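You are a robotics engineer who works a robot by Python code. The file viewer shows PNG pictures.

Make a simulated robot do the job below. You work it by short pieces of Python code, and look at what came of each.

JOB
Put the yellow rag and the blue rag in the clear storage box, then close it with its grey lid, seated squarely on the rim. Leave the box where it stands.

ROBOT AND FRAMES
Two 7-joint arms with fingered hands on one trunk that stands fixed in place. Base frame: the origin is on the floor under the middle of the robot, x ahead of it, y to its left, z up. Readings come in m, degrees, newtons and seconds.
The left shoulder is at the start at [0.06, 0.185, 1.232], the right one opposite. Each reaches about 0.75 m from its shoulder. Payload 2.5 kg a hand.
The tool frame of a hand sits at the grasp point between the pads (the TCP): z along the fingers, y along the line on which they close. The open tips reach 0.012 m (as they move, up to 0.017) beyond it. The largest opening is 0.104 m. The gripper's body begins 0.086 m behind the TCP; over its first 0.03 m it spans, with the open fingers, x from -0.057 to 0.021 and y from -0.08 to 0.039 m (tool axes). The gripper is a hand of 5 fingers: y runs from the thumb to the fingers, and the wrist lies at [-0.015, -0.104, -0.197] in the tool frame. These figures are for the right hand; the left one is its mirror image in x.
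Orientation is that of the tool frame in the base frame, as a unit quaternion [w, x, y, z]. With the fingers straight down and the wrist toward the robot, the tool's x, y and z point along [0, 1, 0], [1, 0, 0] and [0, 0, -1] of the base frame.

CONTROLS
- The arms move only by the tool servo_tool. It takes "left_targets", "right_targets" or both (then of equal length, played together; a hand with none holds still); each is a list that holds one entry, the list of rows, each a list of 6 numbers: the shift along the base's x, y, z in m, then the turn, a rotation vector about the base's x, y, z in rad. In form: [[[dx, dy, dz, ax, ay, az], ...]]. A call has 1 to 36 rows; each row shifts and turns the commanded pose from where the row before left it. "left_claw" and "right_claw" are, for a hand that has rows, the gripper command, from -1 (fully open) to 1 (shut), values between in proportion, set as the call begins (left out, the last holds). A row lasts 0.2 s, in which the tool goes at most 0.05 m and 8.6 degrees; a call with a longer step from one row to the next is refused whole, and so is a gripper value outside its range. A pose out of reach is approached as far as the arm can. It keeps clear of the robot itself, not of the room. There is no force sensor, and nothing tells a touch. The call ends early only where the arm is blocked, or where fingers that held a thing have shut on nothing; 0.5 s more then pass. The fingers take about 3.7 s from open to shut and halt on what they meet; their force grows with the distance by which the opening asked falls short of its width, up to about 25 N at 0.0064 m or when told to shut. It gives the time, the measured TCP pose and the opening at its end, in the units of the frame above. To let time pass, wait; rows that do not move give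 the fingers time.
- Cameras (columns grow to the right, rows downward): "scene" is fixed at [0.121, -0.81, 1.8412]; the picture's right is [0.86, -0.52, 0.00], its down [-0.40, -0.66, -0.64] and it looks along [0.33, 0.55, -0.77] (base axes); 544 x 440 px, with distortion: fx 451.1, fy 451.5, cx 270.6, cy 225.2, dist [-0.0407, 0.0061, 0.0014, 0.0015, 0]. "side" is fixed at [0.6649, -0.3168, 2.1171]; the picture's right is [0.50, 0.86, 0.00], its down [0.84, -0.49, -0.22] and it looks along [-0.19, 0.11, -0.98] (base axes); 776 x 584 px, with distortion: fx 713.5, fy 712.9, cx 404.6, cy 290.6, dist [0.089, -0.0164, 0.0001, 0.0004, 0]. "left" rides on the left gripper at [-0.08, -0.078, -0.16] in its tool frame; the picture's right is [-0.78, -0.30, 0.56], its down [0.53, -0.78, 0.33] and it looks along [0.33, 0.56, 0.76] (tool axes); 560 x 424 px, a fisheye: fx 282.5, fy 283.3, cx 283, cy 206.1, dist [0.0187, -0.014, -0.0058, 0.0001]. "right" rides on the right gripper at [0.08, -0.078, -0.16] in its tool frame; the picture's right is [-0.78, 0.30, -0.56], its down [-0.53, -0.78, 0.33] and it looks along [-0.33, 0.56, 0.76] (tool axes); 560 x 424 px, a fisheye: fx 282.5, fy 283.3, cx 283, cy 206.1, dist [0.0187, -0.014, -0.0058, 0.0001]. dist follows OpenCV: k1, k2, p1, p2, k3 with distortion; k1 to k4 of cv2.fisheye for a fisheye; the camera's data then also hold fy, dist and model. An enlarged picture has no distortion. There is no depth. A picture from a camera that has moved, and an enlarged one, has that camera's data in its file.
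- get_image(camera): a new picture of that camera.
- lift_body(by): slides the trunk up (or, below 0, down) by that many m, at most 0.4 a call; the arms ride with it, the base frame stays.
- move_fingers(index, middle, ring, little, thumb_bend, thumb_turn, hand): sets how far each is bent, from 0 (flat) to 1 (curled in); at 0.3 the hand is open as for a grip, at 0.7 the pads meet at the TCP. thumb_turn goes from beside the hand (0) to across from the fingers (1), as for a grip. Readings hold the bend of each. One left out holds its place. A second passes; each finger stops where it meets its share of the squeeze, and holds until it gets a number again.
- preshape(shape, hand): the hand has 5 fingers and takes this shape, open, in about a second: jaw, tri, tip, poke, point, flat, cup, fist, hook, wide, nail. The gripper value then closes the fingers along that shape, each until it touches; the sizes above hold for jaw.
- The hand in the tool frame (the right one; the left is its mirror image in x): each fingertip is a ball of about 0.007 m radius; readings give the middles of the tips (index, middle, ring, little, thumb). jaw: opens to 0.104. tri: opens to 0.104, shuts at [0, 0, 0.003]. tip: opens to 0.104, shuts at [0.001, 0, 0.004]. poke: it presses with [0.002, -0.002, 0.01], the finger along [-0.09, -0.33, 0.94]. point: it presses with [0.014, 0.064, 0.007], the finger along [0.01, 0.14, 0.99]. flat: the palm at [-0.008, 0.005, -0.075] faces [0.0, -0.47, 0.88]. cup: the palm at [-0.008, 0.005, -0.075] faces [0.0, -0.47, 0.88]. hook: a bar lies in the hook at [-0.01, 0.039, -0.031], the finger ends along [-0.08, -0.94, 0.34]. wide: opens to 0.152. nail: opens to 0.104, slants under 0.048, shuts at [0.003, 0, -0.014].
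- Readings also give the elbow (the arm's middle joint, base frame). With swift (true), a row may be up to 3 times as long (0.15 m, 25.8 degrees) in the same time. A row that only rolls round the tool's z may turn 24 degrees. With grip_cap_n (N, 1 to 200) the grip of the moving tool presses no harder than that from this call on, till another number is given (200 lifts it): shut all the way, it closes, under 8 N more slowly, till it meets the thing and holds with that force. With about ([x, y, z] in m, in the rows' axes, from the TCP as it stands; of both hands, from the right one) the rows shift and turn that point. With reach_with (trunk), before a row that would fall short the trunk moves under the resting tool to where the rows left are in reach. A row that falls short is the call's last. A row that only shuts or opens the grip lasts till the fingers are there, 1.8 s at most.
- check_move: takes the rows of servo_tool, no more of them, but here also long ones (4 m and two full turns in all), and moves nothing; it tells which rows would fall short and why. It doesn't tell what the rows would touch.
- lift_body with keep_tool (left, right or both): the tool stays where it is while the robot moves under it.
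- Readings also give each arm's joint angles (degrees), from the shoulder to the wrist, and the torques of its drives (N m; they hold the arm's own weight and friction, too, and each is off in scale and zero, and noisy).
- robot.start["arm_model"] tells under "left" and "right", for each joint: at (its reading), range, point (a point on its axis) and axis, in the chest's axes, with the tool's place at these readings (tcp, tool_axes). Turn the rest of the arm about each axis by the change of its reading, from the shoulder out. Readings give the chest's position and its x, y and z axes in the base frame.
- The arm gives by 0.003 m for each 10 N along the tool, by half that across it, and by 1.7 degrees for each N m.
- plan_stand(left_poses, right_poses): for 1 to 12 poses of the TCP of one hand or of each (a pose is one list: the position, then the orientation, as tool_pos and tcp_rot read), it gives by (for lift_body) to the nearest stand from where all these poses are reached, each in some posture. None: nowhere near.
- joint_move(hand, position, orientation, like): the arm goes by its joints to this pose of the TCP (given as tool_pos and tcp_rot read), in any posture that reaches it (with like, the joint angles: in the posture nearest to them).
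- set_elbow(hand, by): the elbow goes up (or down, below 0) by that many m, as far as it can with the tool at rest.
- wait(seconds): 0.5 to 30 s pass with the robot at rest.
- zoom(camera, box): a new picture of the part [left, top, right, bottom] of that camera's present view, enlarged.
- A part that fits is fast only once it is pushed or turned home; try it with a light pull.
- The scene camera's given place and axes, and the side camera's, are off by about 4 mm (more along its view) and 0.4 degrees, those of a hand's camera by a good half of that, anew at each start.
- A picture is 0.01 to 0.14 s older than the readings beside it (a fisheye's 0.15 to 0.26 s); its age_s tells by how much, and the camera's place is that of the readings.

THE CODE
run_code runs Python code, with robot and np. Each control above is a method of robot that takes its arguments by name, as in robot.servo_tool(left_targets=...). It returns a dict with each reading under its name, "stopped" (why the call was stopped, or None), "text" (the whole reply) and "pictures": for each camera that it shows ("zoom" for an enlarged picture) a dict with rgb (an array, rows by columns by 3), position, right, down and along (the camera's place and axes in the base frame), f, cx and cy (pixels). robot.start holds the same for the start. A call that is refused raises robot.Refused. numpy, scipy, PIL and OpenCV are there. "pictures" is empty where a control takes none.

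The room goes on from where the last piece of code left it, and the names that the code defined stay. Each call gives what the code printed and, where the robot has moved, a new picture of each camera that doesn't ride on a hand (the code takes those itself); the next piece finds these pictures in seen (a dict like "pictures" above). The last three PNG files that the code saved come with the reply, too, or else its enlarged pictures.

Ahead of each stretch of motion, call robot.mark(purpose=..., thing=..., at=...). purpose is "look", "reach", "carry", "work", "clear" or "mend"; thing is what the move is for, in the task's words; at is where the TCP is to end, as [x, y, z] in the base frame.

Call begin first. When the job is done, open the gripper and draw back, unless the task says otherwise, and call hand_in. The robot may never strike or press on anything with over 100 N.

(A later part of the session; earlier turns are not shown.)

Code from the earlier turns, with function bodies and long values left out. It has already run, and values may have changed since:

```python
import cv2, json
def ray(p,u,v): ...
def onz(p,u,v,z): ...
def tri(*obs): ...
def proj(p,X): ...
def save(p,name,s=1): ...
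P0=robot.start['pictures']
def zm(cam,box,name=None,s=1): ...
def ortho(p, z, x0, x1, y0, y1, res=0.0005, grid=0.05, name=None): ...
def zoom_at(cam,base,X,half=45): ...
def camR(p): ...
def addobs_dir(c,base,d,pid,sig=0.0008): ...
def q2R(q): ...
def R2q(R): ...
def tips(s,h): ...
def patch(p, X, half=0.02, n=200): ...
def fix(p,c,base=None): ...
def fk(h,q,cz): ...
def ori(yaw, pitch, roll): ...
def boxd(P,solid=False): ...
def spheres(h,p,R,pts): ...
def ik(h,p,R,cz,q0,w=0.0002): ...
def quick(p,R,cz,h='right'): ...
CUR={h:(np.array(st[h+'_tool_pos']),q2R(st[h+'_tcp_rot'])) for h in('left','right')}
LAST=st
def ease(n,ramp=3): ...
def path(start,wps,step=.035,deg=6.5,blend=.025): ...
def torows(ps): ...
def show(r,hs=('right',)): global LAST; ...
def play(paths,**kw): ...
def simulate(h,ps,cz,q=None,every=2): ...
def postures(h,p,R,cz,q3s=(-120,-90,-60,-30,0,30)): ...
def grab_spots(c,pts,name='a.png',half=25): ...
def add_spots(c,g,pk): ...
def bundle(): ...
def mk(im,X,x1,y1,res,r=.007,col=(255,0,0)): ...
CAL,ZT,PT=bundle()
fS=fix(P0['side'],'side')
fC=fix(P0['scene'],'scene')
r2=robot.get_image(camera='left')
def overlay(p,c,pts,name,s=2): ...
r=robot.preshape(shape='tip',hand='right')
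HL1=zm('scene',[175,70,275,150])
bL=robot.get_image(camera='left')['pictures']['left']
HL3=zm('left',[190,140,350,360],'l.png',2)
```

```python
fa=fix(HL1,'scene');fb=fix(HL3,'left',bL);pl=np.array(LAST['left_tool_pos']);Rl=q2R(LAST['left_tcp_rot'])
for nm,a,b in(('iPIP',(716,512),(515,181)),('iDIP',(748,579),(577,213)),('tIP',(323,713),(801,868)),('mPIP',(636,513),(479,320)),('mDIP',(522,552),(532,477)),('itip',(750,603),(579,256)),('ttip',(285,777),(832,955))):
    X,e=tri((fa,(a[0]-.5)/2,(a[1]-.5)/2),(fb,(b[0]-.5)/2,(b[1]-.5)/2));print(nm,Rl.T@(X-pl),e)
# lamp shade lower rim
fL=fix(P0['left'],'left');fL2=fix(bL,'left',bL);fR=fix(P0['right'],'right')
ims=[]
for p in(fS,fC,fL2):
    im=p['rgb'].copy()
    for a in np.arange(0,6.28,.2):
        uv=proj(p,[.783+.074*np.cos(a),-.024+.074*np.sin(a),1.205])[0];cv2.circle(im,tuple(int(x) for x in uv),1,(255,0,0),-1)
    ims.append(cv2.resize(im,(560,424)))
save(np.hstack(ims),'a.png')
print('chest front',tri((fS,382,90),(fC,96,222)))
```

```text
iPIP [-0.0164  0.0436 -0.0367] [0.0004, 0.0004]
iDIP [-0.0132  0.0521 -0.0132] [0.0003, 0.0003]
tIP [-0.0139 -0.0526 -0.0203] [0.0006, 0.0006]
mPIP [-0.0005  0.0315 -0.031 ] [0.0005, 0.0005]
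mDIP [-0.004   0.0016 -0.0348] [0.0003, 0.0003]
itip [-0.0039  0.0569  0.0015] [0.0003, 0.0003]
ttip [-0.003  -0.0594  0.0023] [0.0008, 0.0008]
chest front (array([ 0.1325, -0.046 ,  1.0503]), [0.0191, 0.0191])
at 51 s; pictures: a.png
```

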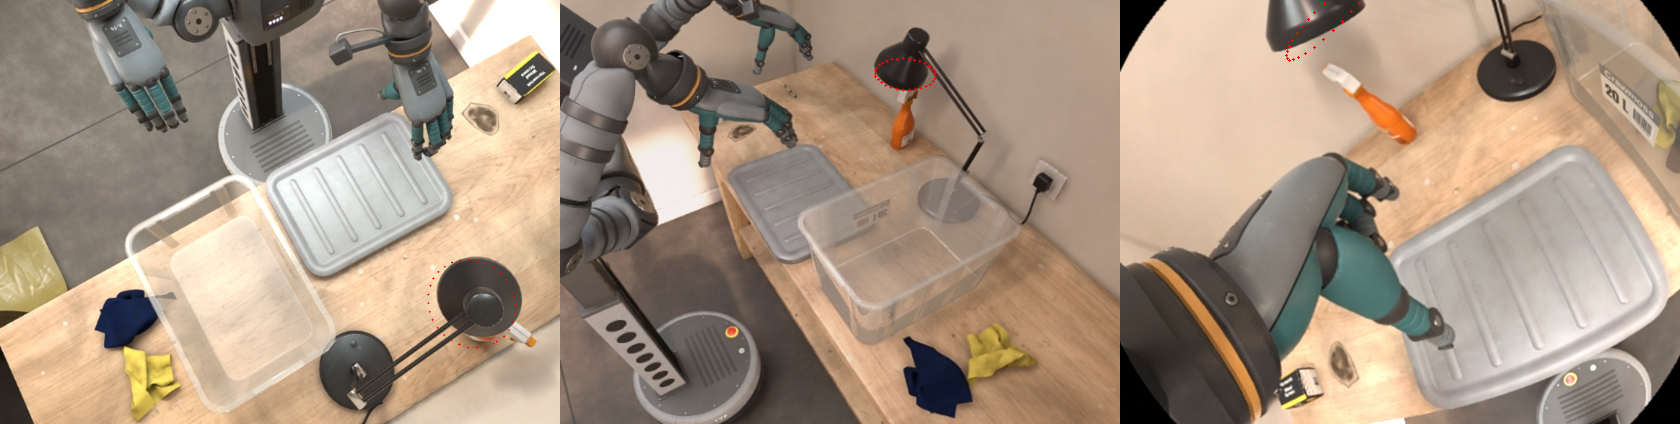

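```python
IDX={'left':np.array([-.001,.0585,.003]),'right':np.array([.001,.0585,.003])};THB=np.array([0,-.0595,.0022])
LC0=np.array([.468,-.012]);LA0=-91.8;LW=.145;LL=.200
def Rz(a): a=np.radians(a);return np.array([[np.cos(a),-np.sin(a)],[np.sin(a),np.cos(a)]])
def hand_at(h,c,a,u,v,z,R): 
    X=np.append(c+Rz(a)@[u,v if h=='left' else -v],z);return (X-R@IDX[h],R)
ZC=ZT+.0108
LC1=np.array([.475,.045])
OL0,OL1=np.array([-8,-17,-2.]),np.array([-16,-15,-11.]);OR0,OR1=np.array([52,-8,2.]),np.array([12,-4,9.])
def turn_pose(s,sq=.0035,c1=None):
    c1=LC1 if c1 is None else c1
    c=LC0+(c1-LC0)*np.array([s,1-(1-s)**1.6]);a=LA0*(1-s);ol=OL0+(OL1-OL0)*s;orr=OR0+(OR1-OR0)*s
    uL=.018-.007*np.radians(ol[0]-a);uR=.018+.007*np.radians(orr[0]-a)
    return {'left':hand_at('left',c,a,uL,LW+.007-sq,ZC,ori(*ol)),'right':hand_at('right',c,a,uR,LW+.007-sq,ZC,ori(*orr))},c,a
def sim2(paths,cz,qs=None,every=3):
    qs=dict(qs or {h:np.array(LAST[h+'_joint angles']) for h in paths});n=len(paths['left'])
    for i in range(n):
        out='%2d'%i;SS={}
        for h in('left','right'):
            p,R=paths[h][i];qs[h],e=ik(h,p,R,cz,qs[h]);pts=fk(h,qs[h],cz)[2];S,r=spheres(h,p,R,pts)
            S=np.vstack([S,p+R@IDX[h],p+R@THB]);r=np.append(r,[.01,.01]);SS[h]=(S,r)
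            ch=np.linalg.norm(np.maximum(np.abs(S[12:]-[0,0,cz-.03])-[.125,.11,.12],0),axis=1)-r[12:]
            out+=' | %s e%.3f L%.3f box%.3f chest%.3f'%(qs[h].round(0).astype(int),e,np.linalg.norm(pts[5]-pts[1]),(boxd(S)-r).min(),ch.min())
        d=np.linalg.norm(SS['left'][0][:,None]-SS['right'][0][None],axis=2)-SS['left'][1][:,None]-SS['right'][1][None]
        if i%every==0 or i==n-1: print(out,'arms%.3f'%d.min())
    return qs
def pad(paths,delay={}):
    paths={h:[ps[0]]*delay.get(h,0)+ps for h,ps in paths.items()};n=max(len(p) for p in paths.values())
    return {h:ps+[ps[-1]]*(n-len(ps)) for h,ps in paths.items()}
pre=turn_pose(0,sq=-.010)[0]
def up(P,d): return (P[0]+np.array(d,float),P[1])
appr=pad({'left':path(CUR['left'],[up(pre['left'],[0,0,.07]),up(pre['left'],[0,0,.003])],step=.02),
 'right':path(CUR['right'],[([.475,-.37,1.185],ori(-10,8,6)),([.37,-.13,1.18],ori(32,6,4)),up(pre['right'],[.025,0,.14]),up(pre['right'],[0,0,.05]),up(pre['right'],[0,0,.003])],step=.035,blend=.03)})
qs=sim2(appr,1.053)
TP=[turn_pose(s)[0] for s in ease(28,4)];turn={h:[t[h] for t in TP] for h in('left','right')}
print();qs2=sim2(turn,1.053,qs,every=4)
def check(paths): return robot.check_move(**{h+'_targets':[torows(ps)] for h,ps in paths.items()})['text']
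print(check({h:appr[h]+turn[h][::4] for h in appr}))
```

```text
0 | [ 119   11  -68   71   76 -106   57] e0.000 L0.451 box0.221 chest0.160 | [107  60 -65  68  72 -97  25] e0.000 L0.458 box0.039 chest0.267 arms0.208
 3 | [ 116   10  -70   68   76 -104   54] e0.000 L0.458 box0.205 chest0.162 | [ 113   58  -62   69   72 -100   23] e0.000 L0.456 box0.066 chest0.263 arms0.180
 6 | [110   7 -72  59  75 -98  47] e0.000 L0.477 box0.176 chest0.164 | [ 120   56  -59   73   77 -105   21] e0.000 L0.445 box0.063 chest0.256 arms0.185
 9 | [106   0 -73  43  75 -93  36] e0.000 L0.504 box0.151 chest0.159 | [ 118   54  -54   87   90 -107   26] e0.000 L0.410 box0.043 chest0.244 arms0.119
12 | [102  -7 -74  27  75 -88  26] e0.000 L0.520 box0.133 chest0.153 | [ 117   48  -51   95  100 -105   31] e0.000 L0.384 box0.071 chest0.206 arms0.085
15 | [ 96  -4 -76  34  74 -84  29] e0.000 L0.514 box0.131 chest0.163 | [ 110   47  -51  110  108 -101   32] e0.000 L0.335 box0.055 chest0.146 arms0.105
18 | [ 95  -3 -76  34  73 -84  29] e0.000 L0.513 box0.132 chest0.163 | [100  50 -53 127 110 -94  34] e0.000 L0.271 box0.051 chest0.067 arms0.121
21 | [ 95  -3 -76  34  73 -84  29] e0.000 L0.513 box0.132 chest0.163 | [ 86  57 -59 143  96 -84  36] e0.000 L0.204 box0.068 chest0.031 arms0.156
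23 | [ 95  -3 -76  34  73 -84  29] e0.000 L0.513 box0.132 chest0.163 | [ 82  58 -62 144  91 -81  35] e0.005 L0.201 box0.069 chest0.029 arms0.167

 0 | [ 94   1 -76  45  73 -85  35] e0.000 L0.500 box0.132 chest0.171 | [ 81  58 -62 143  89 -80  33] e0.000 L0.205 box0.067 chest0.043 arms0.157
 4 | [ 93   7 -75  51  74 -85  34] e0.000 L0.491 box0.163 chest0.181 | [ 80  61 -62 143  89 -80  34] e0.000 L0.204 box0.069 chest0.047 arms0.176
 8 | [ 91  18 -74  61  76 -85  31] e0.000 L0.473 box0.220 chest0.201 | [ 79  65 -61 142  88 -78  36] e0.000 L0.209 box0.065 chest0.063 arms0.197
12 | [ 89  29 -72  70  78 -85  29] e0.000 L0.454 box0.274 chest0.219 | [ 78  67 -62 139  86 -77  38] e0.000 L0.222 box0.052 chest0.087 arms0.211
16 | [ 87  39 -70  78  81 -86  26] e0.000 L0.433 box0.320 chest0.236 | [ 78  66 -63 134  82 -77  41] e0.000 L0.241 box0.035 chest0.118 arms0.229
20 | [ 85  48 -67  87  85 -85  25] e0.000 L0.410 box0.358 chest0.250 | [ 78  62 -64 129  78 -77  45] e0.000 L0.264 box0.019 chest0.153 arms0.237
24 | [ 83  57 -66  95  88 -85  24] e0.000 L0.384 box0.385 chest0.256 | [ 78  57 -65 122  73 -78  50] e0.000 L0.289 box0.007 chest0.188 arms0.222
28 | [ 81  61 -65 100  90 -84  24] e0.000 L0.370 box0.394 chest0.256 | [ 79  54 -66 119  70 -79  53] e0.000 L0.303 box0.005 chest0.196 arms0.214
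right hand would fall short: row 22, 23 (row 22: joint 4 at its end (1 is at the shoulder); short by 0.01 m and 0.0 degrees; another posture of the arm reaches the last pose; with reach_with the robot looks for a place from which the rows are in reach)
left fingertips at the last pose, as now bent (base frame): [[0.494, 0.195, 0.893], [0.454, 0.229, 0.953], [0.458, 0.246, 0.959], [0.462, 0.257, 0.963], [0.387, 0.232, 0.923]]
right fingertips at the last pose, as now bent (base frame): [[0.49, -0.104, 0.89], [0.44, -0.133, 0.943], [0.442, -0.151, 0.949], [0.443, -0.162, 0.954], [0.38, -0.13, 0.9]]
at 54 s; pictures: scene, side
```

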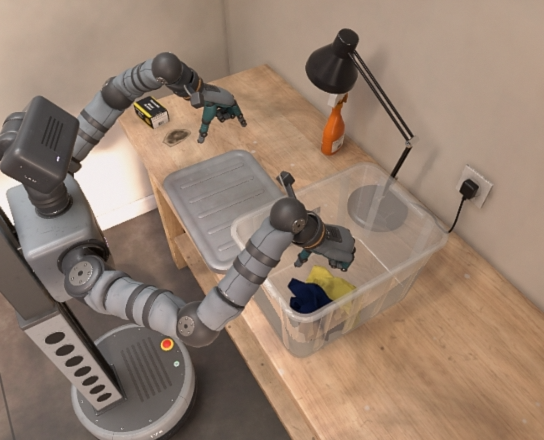

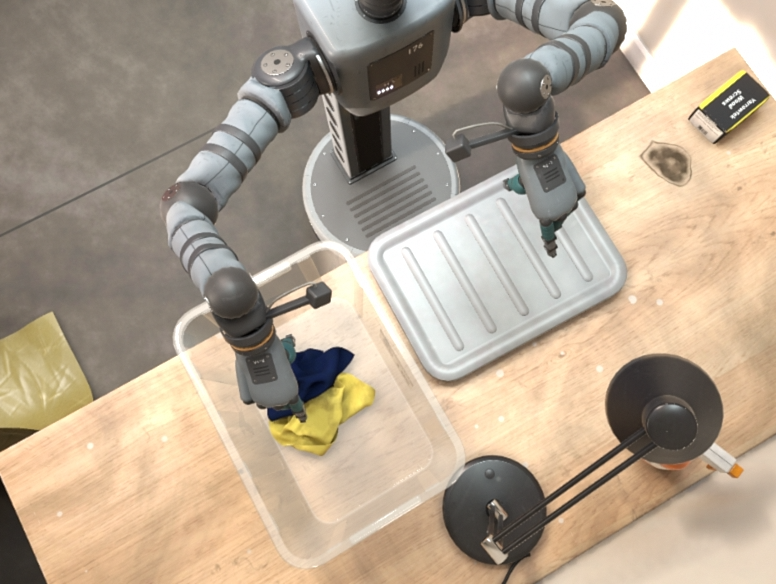

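```python
LC1=np.array([.462,.08])
OL0,OL1=np.array([-8,-17,-2.]),np.array([-16,-15,-11.]);OR0,OR1=np.array([56,-18,4.]),np.array([11,-4,9.])
pre=turn_pose(0,sq=-.008)[0]
appr=pad({'left':path(CUR['left'],[up(pre['left'],[-.004,0,.06]),up(pre['left'],[0,0,.003])],step=.02),
 'right':path(CUR['right'],[([.475,-.37,1.185],ori(-10,8,6)),([.37,-.13,1.18],ori(32,4,4)),(pre['right'][0]+[.03,0,.14],ori(52,-12,4)),up(pre['right'],[0,0,.05]),up(pre['right'],[0,0,.003])],step=.035,blend=.03)})
qs=sim2(appr,1.053)
TP=[turn_pose(s)[0] for s in ease(28,4)];turn={h:[t[h] for t in TP] for h in('left','right')}
print();qs2=sim2(turn,1.053,qs,every=4)
GO={'left':ori(0.4,.5,-12),'right':ori(-0.4,1,9)}
grip={h:hand_at(h,LC1,0,.018,LW+.0035,ZC,GO[h]) for h in GO}
print();qs3=sim2({h:[grip[h]] for h in GO},1.053,qs2)
BC=np.array([.5385,-.3805])
carry={h:[hand_at(h,c,0,.018,LW+.0035,z,GO[h]) for c,z in((LC1,ZC+.24),(LC1+[0,-.08],1.16),(LC1+[0,-.2],1.16),(LC1+[.01,-.3],1.16),(LC1+[.04,-.4],1.16),(BC,1.15),(BC,1.11))] for h in GO}
print();sim2(carry,1.293,qs3,every=1)
print(check({h:appr[h]+turn[h][::4]+[grip[h]] for h in appr}))
print(robot.plan_stand(**{h+'_poses':[list(p)+R2q(R) for p,R in carry[h]] for h in GO})['text'])
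```

```text
0 | [ 119   11  -68   71   76 -106   57] e0.000 L0.451 box0.221 chest0.160 | [107  60 -65  68  72 -97  25] e0.000 L0.458 box0.039 chest0.267 arms0.208
 3 | [ 116   10  -69   69   76 -104   55] e0.000 L0.456 box0.204 chest0.163 | [ 113   58  -63   69   72 -100   23] e0.000 L0.456 box0.066 chest0.263 arms0.181
 6 | [110   8 -72  62  75 -99  49] e0.000 L0.471 box0.175 chest0.166 | [ 120   55  -59   72   77 -105   20] e0.000 L0.447 box0.064 chest0.255 arms0.184
 9 | [105   3 -73  49  75 -94  39] e0.000 L0.494 box0.150 chest0.164 | [ 119   53  -55   85   89 -108   25] e0.000 L0.415 box0.044 chest0.245 arms0.123
12 | [101  -3 -74  35  75 -88  30] e0.000 L0.513 box0.133 chest0.159 | [ 118   47  -52   93  100 -107   30] e0.000 L0.392 box0.071 chest0.210 arms0.079
15 | [ 96  -3 -76  36  74 -84  30] e0.000 L0.512 box0.131 chest0.164 | [ 111   44  -52  104  109 -104   31] e0.000 L0.354 box0.049 chest0.164 arms0.103
18 | [ 95  -3 -76  36  73 -84  30] e0.000 L0.512 box0.132 chest0.164 | [101  45 -55 119 111 -99  30] e0.000 L0.302 box0.035 chest0.095 arms0.112
21 | [ 95  -3 -76  36  73 -84  30] e0.000 L0.512 box0.132 chest0.164 | [ 89  48 -61 132 103 -92  31] e0.000 L0.250 box0.035 chest0.060 arms0.143
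23 | [ 95  -3 -76  36  73 -84  30] e0.000 L0.512 box0.132 chest0.164 | [ 86  49 -63 134  98 -90  31] e0.000 L0.241 box0.041 chest0.060 arms0.152

 0 | [ 94   1 -76  45  73 -85  35] e0.000 L0.500 box0.132 chest0.171 | [ 85  49 -64 132  97 -90  28] e0.000 L0.251 box0.036 chest0.071 arms0.141
 4 | [ 93   9 -76  52  74 -85  34] e0.000 L0.489 box0.168 chest0.183 | [ 84  51 -64 133  96 -89  31] e0.000 L0.245 box0.039 chest0.073 arms0.161
 8 | [ 91  21 -74  63  76 -86  31] e0.000 L0.468 box0.233 chest0.205 | [ 83  56 -63 134  94 -86  35] e0.000 L0.241 box0.041 chest0.083 arms0.183
12 | [ 89  33 -71  72  79 -86  28] e0.000 L0.448 box0.294 chest0.225 | [ 82  58 -63 134  90 -84  39] e0.000 L0.244 box0.039 chest0.100 arms0.204
16 | [ 87  43 -69  80  82 -86  24] e0.000 L0.428 box0.347 chest0.243 | [ 81  58 -64 131  85 -83  45] e0.000 L0.253 box0.033 chest0.124 arms0.226
20 | [ 84  53 -67  88  87 -85  21] e0.000 L0.406 box0.389 chest0.257 | [ 80  55 -65 128  78 -82  51] e0.000 L0.265 box0.026 chest0.152 arms0.233
24 | [ 82  63 -65  96  91 -84  19] e0.000 L0.382 box0.420 chest0.265 | [ 80  51 -67 124  71 -82  59] e0.000 L0.282 box0.023 chest0.170 arms0.219
28 | [ 81  67 -64 100  93 -84  18] e0.000 L0.368 box0.429 chest0.256 | [ 80  48 -68 122  67 -82  63] e0.000 L0.291 box0.020 chest0.175 arms0.212

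 0 | [ 74  80 -66 126  72 -65  52] e0.000 L0.276 box0.404 chest0.206 | [ 79  43 -71 128  54 -91  82] e0.000 L0.265 box0.034 chest0.144 arms0.151

 0 | [ 74  80 -66 126  72 -65  52] e0.000 L0.276 box0.442 chest0.206 | [ 79  43 -71 128  54 -91  82] e0.000 L0.265 box0.112 chest0.144 arms0.151
 1 | [ 82  64 -66 129  68 -80  69] e0.000 L0.263 box0.380 chest0.170 | [ 80  61 -64 129  66 -84  69] e0.000 L0.261 box0.091 chest0.164 arms0.151
 2 | [ 86  36 -72 124  59 -91  87] e0.000 L0.280 box0.261 chest0.144 | [ 78  84 -63 122  79 -69  43] e0.000 L0.291 box0.029 chest0.216 arms0.151
 3 | [ 89  14 -76 109  55 -94  93] e0.000 L0.338 box0.163 chest0.158 | [ 77  90 -64 104  91 -63  18] e0.000 L0.354 box0.034 chest0.281 arms0.151
 4 | [ 91  -7 -79  81  52 -88  89] e0.000 L0.425 box0.071 chest0.160 | [ 78  83 -63  73  98 -68  -8] e0.000 L0.445 box0.049 chest0.299 arms0.151
 5 | [ 94 -23 -83  50  55 -76  80] e0.000 L0.492 box0.022 chest0.133 | [ 87  65 -63  35  96 -74 -30] e0.000 L0.513 box0.021 chest0.278 arms0.151
 6 | [ 89 -22 -86  51  52 -73  83] e0.000 L0.490 box-0.003 chest0.134 | [ 79  66 -62  37 100 -68 -32] e0.000 L0.511 box-0.003 chest0.279 arms0.151
every row is in reach
left fingertips at the last pose, as now bent (base frame): [[0.478, 0.23, 0.893], [0.415, 0.249, 0.938], [0.412, 0.267, 0.943], [0.411, 0.279, 0.946], [0.361, 0.23, 0.892]]
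right fingertips at the last pose, as now bent (base frame): [[0.475, -0.068, 0.89], [0.416, -0.086, 0.938], [0.413, -0.103, 0.944], [0.412, -0.115, 0.948], [0.362, -0.069, 0.89]]
by: None
at 56 s; pictures: scene, side
```

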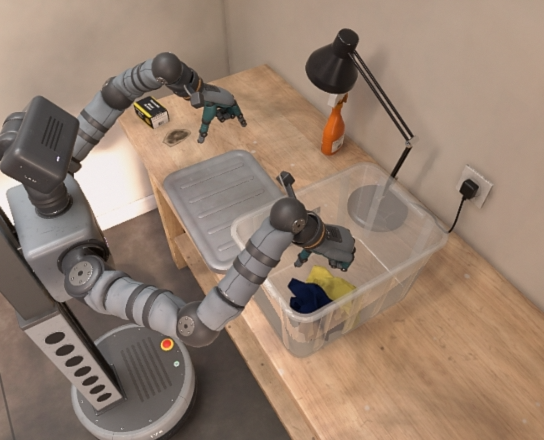

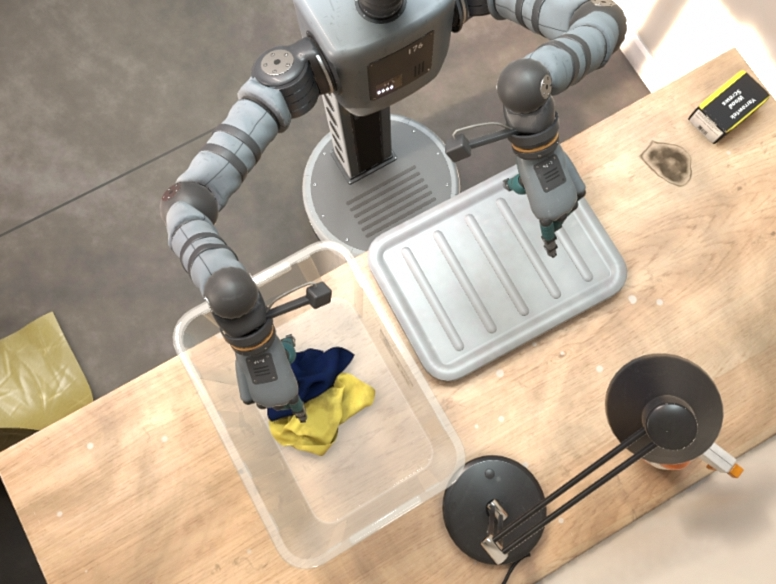

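```python
def PS(**kw): return robot.plan_stand(**{h+'_poses':[[float(x) for x in p]+R2q(R) for p,R in ps] for h,ps in kw.items()})['text']
for roll in(-20,-28,-35,-42):
    R=ori(0,0,roll);P=[hand_at('left',BC,0,.018,LW+.0035,z,R) for z in(1.15,1.108)]
    print(roll,PS(left=P),ik('left',*P[1],1.293,np.array([89,-10,-75,60,52,-73,83.])))
for roll in(7,9,11):
    R=ori(0,1,roll);P=[hand_at('right',BC,0,.018,LW+.0035,z,R) for z in(1.15,1.108)]
    print('right',roll,PS(right=P))
```

```text
-20 by: 0.2 (array([ 83.6843, -15.5527, -81.5352,  61.478 ,  46.4607, -70.7081,  86.8733]), np.float64(6.337904443111246e-06))
-28 by: 0.2 (array([ 79.8484,  -9.8316, -80.0363,  69.1854,  42.8901, -66.0398,  92.0335]), np.float64(1.6637893608781027e-05))
-35 by: 0.2 (array([ 75.7734,  -5.6528, -78.2644,  74.373 ,  39.0725, -61.4999,  95.6518]), np.float64(2.454417661151836e-05))
-42 by: 0.2 (array([ 70.9922,  -2.2446, -75.9468,  78.2812,  34.8346, -56.5618,  98.4025]), np.float64(3.1650513650349464e-05))
right 7 by: None
right 9 by: None
right 11 by: None
at 60 s; pictures: scene, side
```

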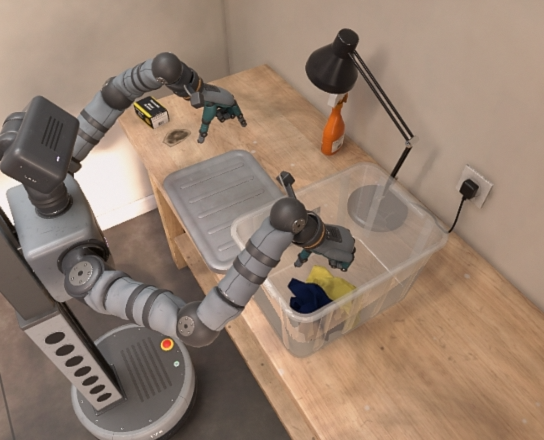

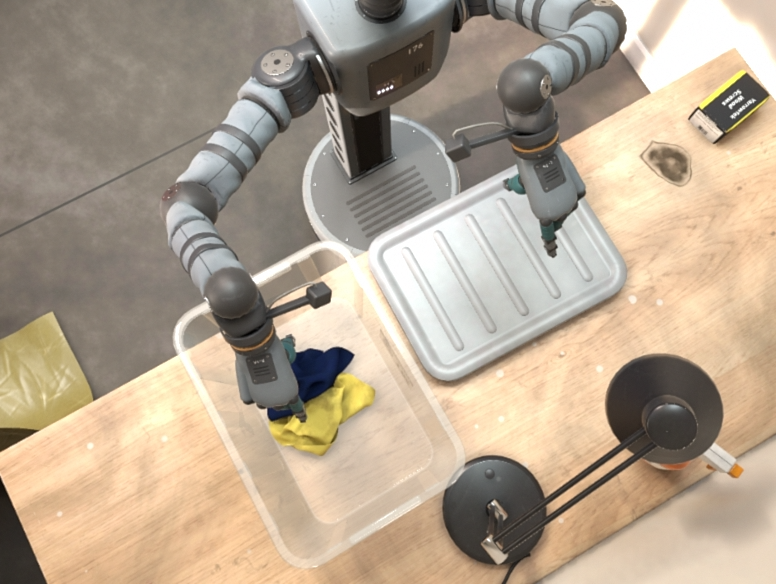

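```python
OL1=np.array([-16,-15,-26.])
TP=[turn_pose(s)[0] for s in ease(28,4)];turn={h:[t[h] for t in TP] for h in('left','right')}
GO={'left':ori(0.4,.5,-28),'right':ori(-0.4,1,9)}
grip={h:hand_at(h,LC1,0,.018,LW+.0035,ZC,GO[h]) for h in GO}
carry={h:[hand_at(h,c,0,.018,LW+.0035,z-.235,GO[h]) for c,z in((LC1+[0,-.08],1.16),(LC1+[0,-.2],1.16),(LC1+[.01,-.3],1.16),(LC1+[.04,-.4],1.16),(BC,1.15),(BC,1.108),(BC+[.012,-.002],1.108))] for h in GO}
print(check({h:appr[h][::2]+turn[h][::4]+[grip[h]]+carry[h] for h in appr}))
# thumb clearance over the lid and lid clearance to the box during the turn
def lidd(X,c,a):
    q=np.abs(Rz(-a)@(X[:2]-c))-[LL-.055,LW-.055];return np.linalg.norm(np.maximum(q,0))+min(q.max(),0)-.055
for s in np.linspace(0,1,11):
    P,c,a=turn_pose(s);o=[]
    for h in P:
        X=P[h][0]+P[h][1]@THB;M=P[h][0]+P[h][1]@np.array([.01*(1 if h=='left' else -1),.031,-.031]);o+=[lidd(X,c,a),X[2]-ZT,M[2]-ZT]
    ymin=min((c+Rz(a)@[sx*(LL-.055),sy*(LW-.055)])[1] for sx in(1,-1) for sy in(1,-1))-.055
    print(round(s,1),np.array(o),round(ymin,3))
```

```text
every row is in reach
left fingertips at the last pose, as now bent (base frame): [[0.567, -0.233, 0.874], [0.504, -0.202, 0.913], [0.501, -0.184, 0.912], [0.5, -0.171, 0.912], [0.45, -0.233, 0.873]]
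right fingertips at the last pose, as now bent (base frame): [[0.564, -0.531, 0.872], [0.505, -0.548, 0.92], [0.501, -0.565, 0.926], [0.5, -0.577, 0.93], [0.451, -0.531, 0.872]]
0.0 [-0.1082  0.046   0.0509  0.0601  0.0479  0.0508] -0.215
0.1 [-0.1037  0.0455  0.0503  0.0819  0.0451  0.0503] -0.208
0.2 [-0.0956  0.0449  0.0497  0.0996  0.0423  0.0497] -0.204
0.3 [-0.0839  0.0443  0.0489  0.112   0.0395  0.0491] -0.197
0.4 [-0.0693  0.0436  0.0481  0.1182  0.0367  0.0485] -0.186
0.5 [-0.0522  0.0429  0.0472  0.1179  0.0338  0.0479] -0.172
0.6 [-0.0331  0.0421  0.0463  0.1109  0.031   0.0473] -0.155
0.7 [-0.0127  0.0412  0.0453  0.0975  0.0281  0.0466] -0.135
0.8 [0.0082 0.0404 0.0442 0.0785 0.0253 0.0459] -0.113
0.9 [0.029  0.0395 0.0431 0.055  0.0224 0.0452] -0.089
1.0 [0.0489 0.0385 0.0419 0.0283 0.0196 0.0445] -0.065
at 62 s; pictures: scene, side
```

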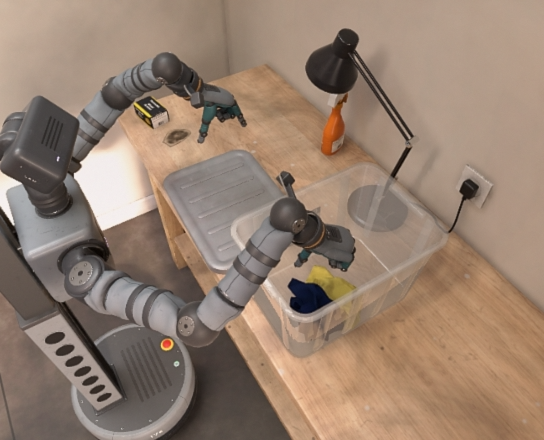

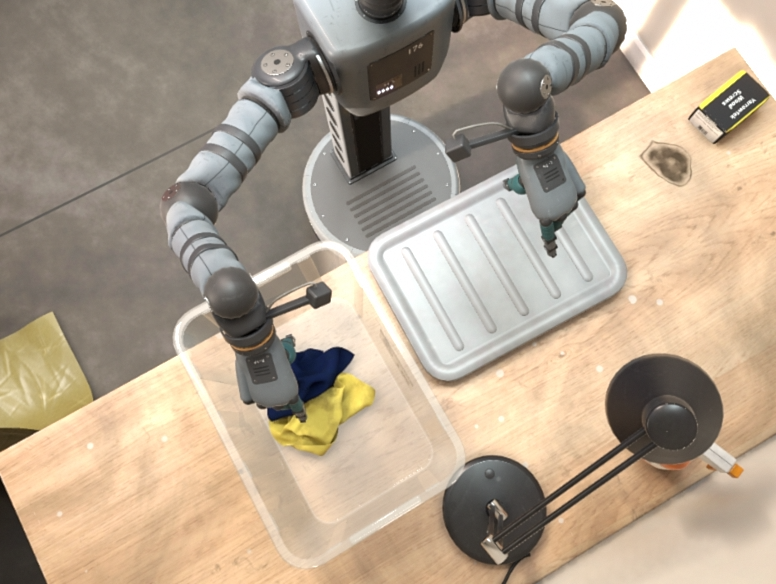

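```python
robot.mark(purpose='reach',thing='grey lid',at=pre['right'][0].tolist())
r=play(appr)
for h in('left','right'): print(h,tips(r,h)[[0,4]],CUR[h][0]+CUR[h][1]@IDX[h])
FREE=r
save(robot.get_image(camera='left')['pictures']['left'],'l.png',2)
save(robot.get_image(camera='right')['pictures']['right'],'r.png',2)
```

```text
t 67.8 stopped None chest [0.0047, -0.0003, 1.0533]
left [ 0.574  -0.0125  0.9134] err [ 0.0006  0.0029 -0.0008] [0.1 0.2 0.2] gap 0.1015 bend [0.3, 0.93, 0.95, 0.96, 0.32, 0.98]
  q [96.5, -0.1, -80.6, 40.7, 77.9, -83.2, 33.2] tau [12.87, 0.54, 3.32, -0.35, -0.22, 0.4, 0.04] elbow [0.3293, 0.1643, 1.087]
  tips [[-0.0007, 0.0579, 0.0016], [0.0089, -0.0049, -0.0469], [0.0247, -0.0064, -0.0551], [0.0355, -0.0081, -0.061], [0.0, -0.0589, 0.0024]]
right [ 0.2782 -0.0903  0.9164] err [-0.0002 -0.0006  0.0013] [ 0.  -0.1  0.1] gap 0.0954 bend [0.33, 0.93, 0.95, 0.96, 0.33, 0.97]
  q [89.1, 49.9, -66.1, 135.4, 99.7, -88.2, 31.6] tau [6.4, -0.17, 3.54, -1.47, -0.13, 0.36, -0.04] elbow [0.2493, -0.3791, 1.0576]
  tips [[0.0012, 0.0536, 0.0043], [-0.0091, -0.0044, -0.0473], [-0.0251, -0.0077, -0.056], [-0.0357, -0.0081, -0.0623], [0.0005, -0.0591, 0.0023]]
left [[ 0.6281 -0.0213  0.8948]
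 [ 0.5176 -0.0042  0.9285]] [ 0.6277 -0.0248  0.8943]
right [[ 0.3038 -0.0476  0.8959]
 [ 0.2469 -0.1379  0.9324]] [ 0.3069 -0.043   0.8943]
at 69 s; pictures: scene, side, l.png, r.png
```

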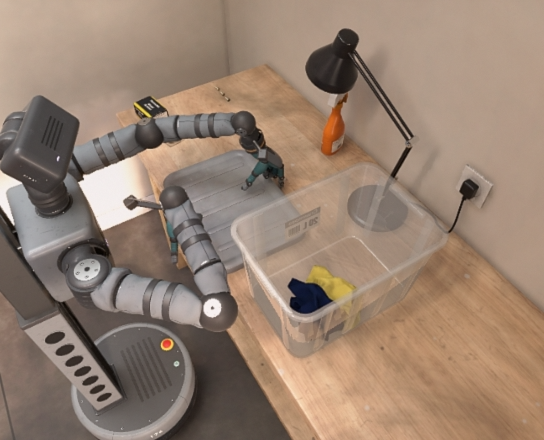

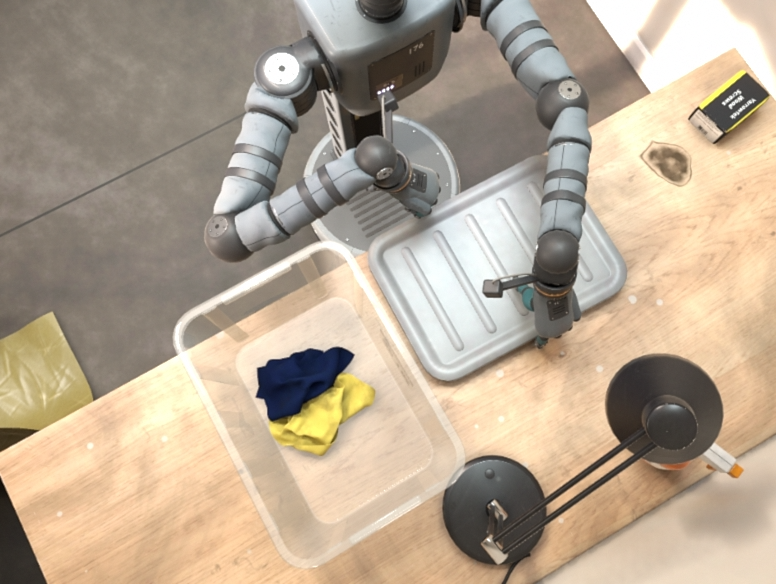

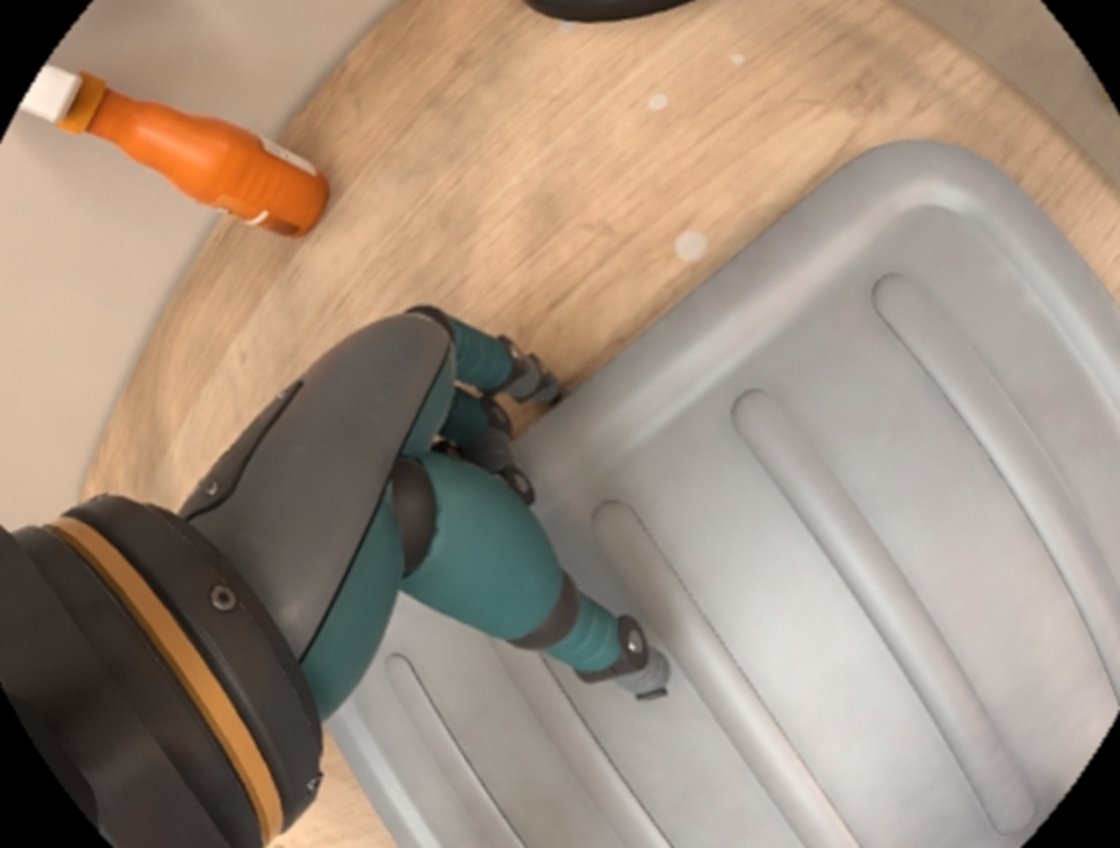

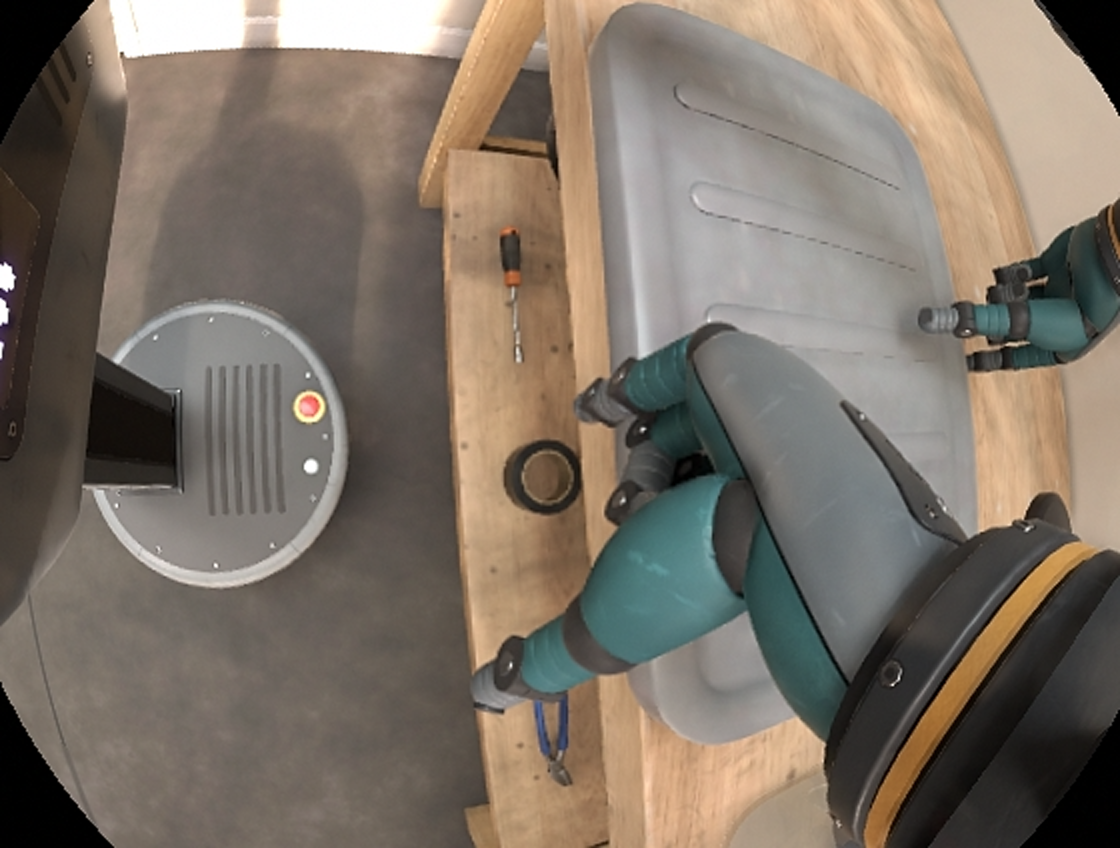

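```python
IDX={'left':np.array([-.001,.058,.0025]),'right':np.array([.001,.054,.004])}
gl2=grab_spots('left',{k:PT[k] for k in('t3','t5')},'b.png')
P=turn_pose(0,sq=.0035)[0];P['left']=up(P['left'],[0,0,.002])
sq=pad({h:path(CUR[h],[P[h]],step=.005) for h in P})
robot.mark(purpose='reach',thing='grey lid',at=P['right'][0].tolist())
r=play(sq)
def wrench(r,ref,h):
    # force at the index tip from the change of joint torques
    q=np.array(r[h+'_joint angles']);cz=r['chest position'][2];J=[]
    f=lambda q:(lambda a:a[0]+a[1]@IDX[h])(fk(h,q,cz))
    for i in range(7):
        d=np.zeros(7);d[i]=.1;J.append((f(q+d)-f(q-d))/np.radians(.2))
    w=1/np.array([.6,.6,.3,.3,.1,.1,.1]);dt=np.array(r[h+'_joint torques'])-np.array(ref[h+'_joint torques'])
    return np.linalg.lstsq(np.array(J)*w[:,None],dt*w,rcond=None)[0]
for h in('left','right'): print(h,tips(r,h)[0],CUR[h][0]+CUR[h][1]@IDX[h],'F',wrench(r,FREE,h))
zm('right',[250,160,350,240],'r.png',1.5);zm('side',[350,130,650,400],'a.png',1.3);
```

```text
t 73.8 stopped None chest [0.0045, -0.0005, 1.0534]
left [ 0.5632 -0.0138  0.9144] err [0.001  0.0013 0.0018] [ 0.1 -0.3  0.4] gap 0.1021 bend [0.28, 0.93, 0.95, 0.96, 0.32, 0.98]
  q [96.1, 2.8, -80.6, 47.5, 77.3, -83.9, 37.3] tau [11.65, -1.04, 3.66, 0.26, 0.61, -0.58, -0.14] elbow [0.3294, 0.1791, 1.0852]
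  tips [[-0.0005, 0.0604, 0.0005], [0.0089, -0.0049, -0.0469], [0.0247, -0.0064, -0.0551], [0.0355, -0.0081, -0.061], [0.0, -0.0589, 0.0024]]
right [ 0.2897 -0.087   0.913 ] err [-0.0027 -0.0007  0.0014] [0.  0.2 0.5] gap 0.0946 bend [0.32, 0.93, 0.95, 0.96, 0.33, 0.97]
  q [88.1, 48.6, -67.1, 132.5, 98.2, -88.1, 29.1] tau [7.52, -0.39, 4.16, -2.62, -1.39, 0.61, 0.06] elbow [0.2531, -0.3732, 1.0534]
  tips [[0.0019, 0.0574, 0.0028], [-0.0091, -0.0044, -0.0473], [-0.0251, -0.0077, -0.056], [-0.0357, -0.0081, -0.0623], [0.0005, -0.0591, 0.0023]]
left [ 0.6202 -0.0225  0.8965] [ 0.6162 -0.0244  0.8933] F [-5.4892  0.362   0.093 ]
right [ 0.3165 -0.0404  0.8927] [ 0.3184 -0.0434  0.8913] F [ 4.9673  0.909  -0.2759]
at 74 s; pictures: scene, side, b.png, r.png, a.png
```

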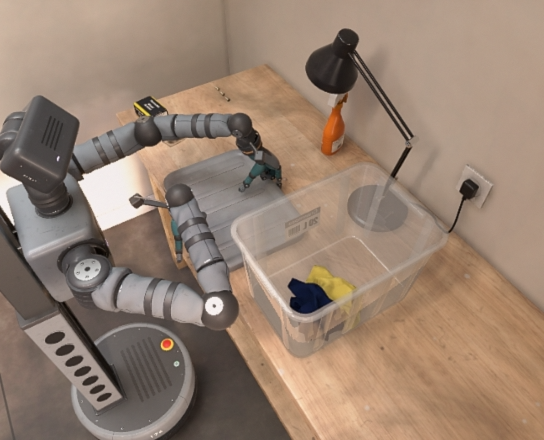

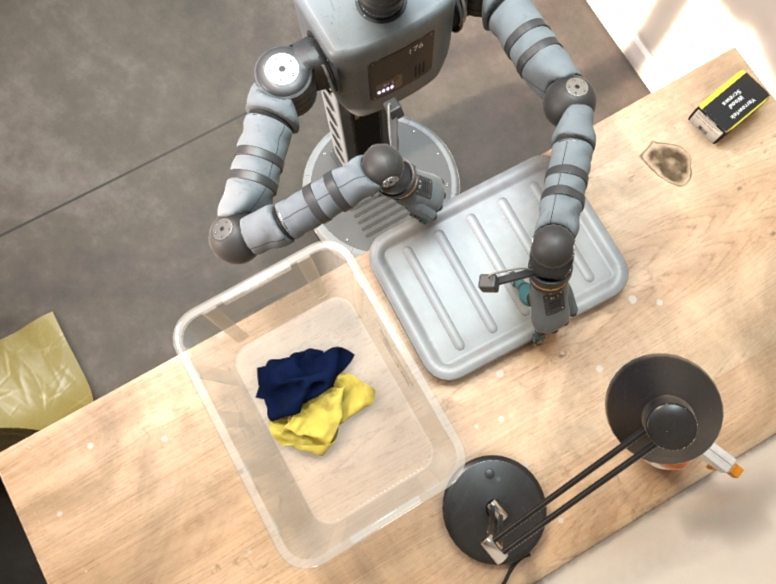

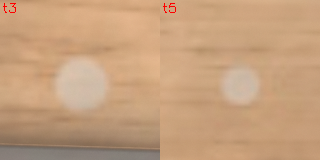

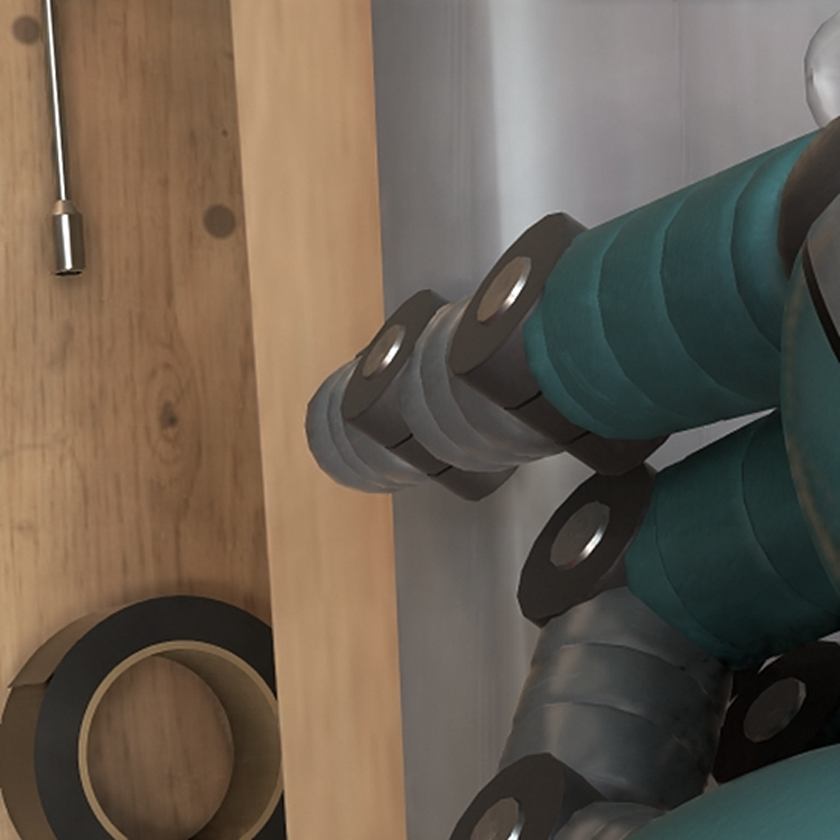

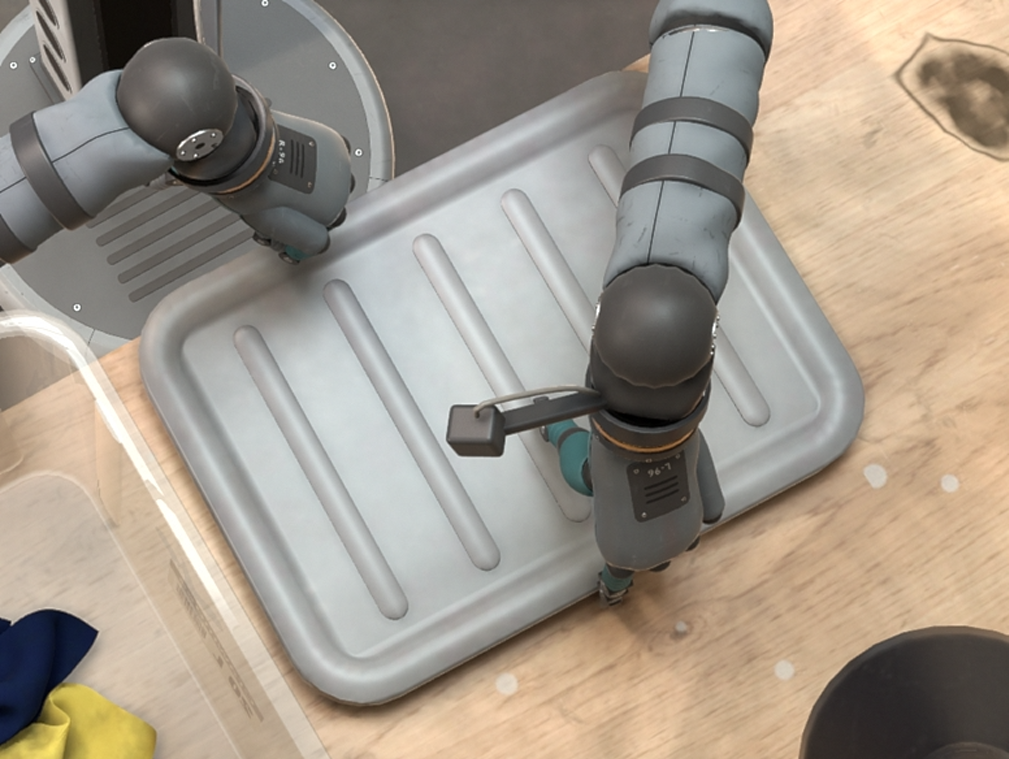

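```python
add_spots('left',gl2,{'t3':(82,84),'t5':(240,85)})
IDX['right']=np.array([.001,.0565,.003])
ss=ease(30,4);TP=[turn_pose(s)[0] for s in ss];turn={}
for h in('left','right'):
    d0=CUR[h][0]-TP[0][h][0];turn[h]=[(t[h][0]+d0*max(0,1-2*s),t[h][1]) for t,s in zip(TP,ss)]
c=check(turn);print(c);assert 'every row' in c
robot.mark(purpose='work',thing='grey lid',at=turn['right'][-1][0].tolist())
r=play(turn)
for h in('left','right'): print(h,tips(r,h)[[0,4]],CUR[h][0]+CUR[h][1]@IDX[h])
S4=zm('side',[380,60,700,400]);ortho(fix(S4,'side'),0.897,0.22,0.70,-0.16,0.32,res=0.0005,name='a.png')
save(robot.get_image(camera='left')['pictures']['left'],'l.png',2)
save(robot.get_image(camera='right')['pictures']['right'],'r.png',2)
```

```text
every row is in reach
left fingertips at the last pose, as now bent (base frame): [[0.483, 0.23, 0.892], [0.445, 0.278, 0.945], [0.45, 0.296, 0.945], [0.454, 0.307, 0.946], [0.376, 0.274, 0.919]]
right fingertips at the last pose, as now bent (base frame): [[0.482, -0.067, 0.892], [0.428, -0.097, 0.943], [0.429, -0.115, 0.95], [0.431, -0.127, 0.954], [0.368, -0.093, 0.9]]
t 80.3 stopped None chest [0.0039, 0.0004, 1.054]
left [0.4297 0.2557 0.9074] err [-0.0014  0.0037  0.0009] [-0.   0.   0.2] gap 0.1042 bend [0.29, 0.93, 0.95, 0.96, 0.3, 0.97]
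  q [77.6, 70.5, -64.4, 90.5, 109.0, -79.4, 8.6] tau [6.95, 1.07, 5.47, 0.91, 0.94, 0.47, -0.03] elbow [0.167, 0.4339, 1.0381]
  tips [[-0.0007, 0.0594, 0.002], [0.0089, -0.0049, -0.0469], [0.0247, -0.0064, -0.0551], [0.0355, -0.0081, -0.061], [0.0, -0.0589, 0.0024]]
right [ 0.425  -0.0821  0.8999] err [-0.0016 -0.0009  0.0019] [-0.2  0.2  0. ] gap 0.0899 bend [0.38, 0.93, 0.95, 0.96, 0.33, 0.97]
  q [82.2, 48.4, -69.9, 122.1, 68.0, -81.7, 63.4] tau [8.33, -1.13, 4.25, 0.12, -0.38, 0.86, -0.01] elbow [0.2525, -0.3785, 1.0326]
  tips [[-0.0004, 0.0478, 0.0038], [-0.0091, -0.0044, -0.0473], [-0.0251, -0.0077, -0.056], [-0.0357, -0.0081, -0.0623], [0.0005, -0.0591, 0.0023]]
left [[0.4822 0.2323 0.8921]
 [0.3759 0.2768 0.9191]] [0.482  0.2285 0.8913]
right [[ 0.4714 -0.0723  0.8926]
 [ 0.3669 -0.0932  0.902 ]] [ 0.4813 -0.0685  0.8913]
at 83 s; pictures: scene, side, a.png, l.png, r.png
```

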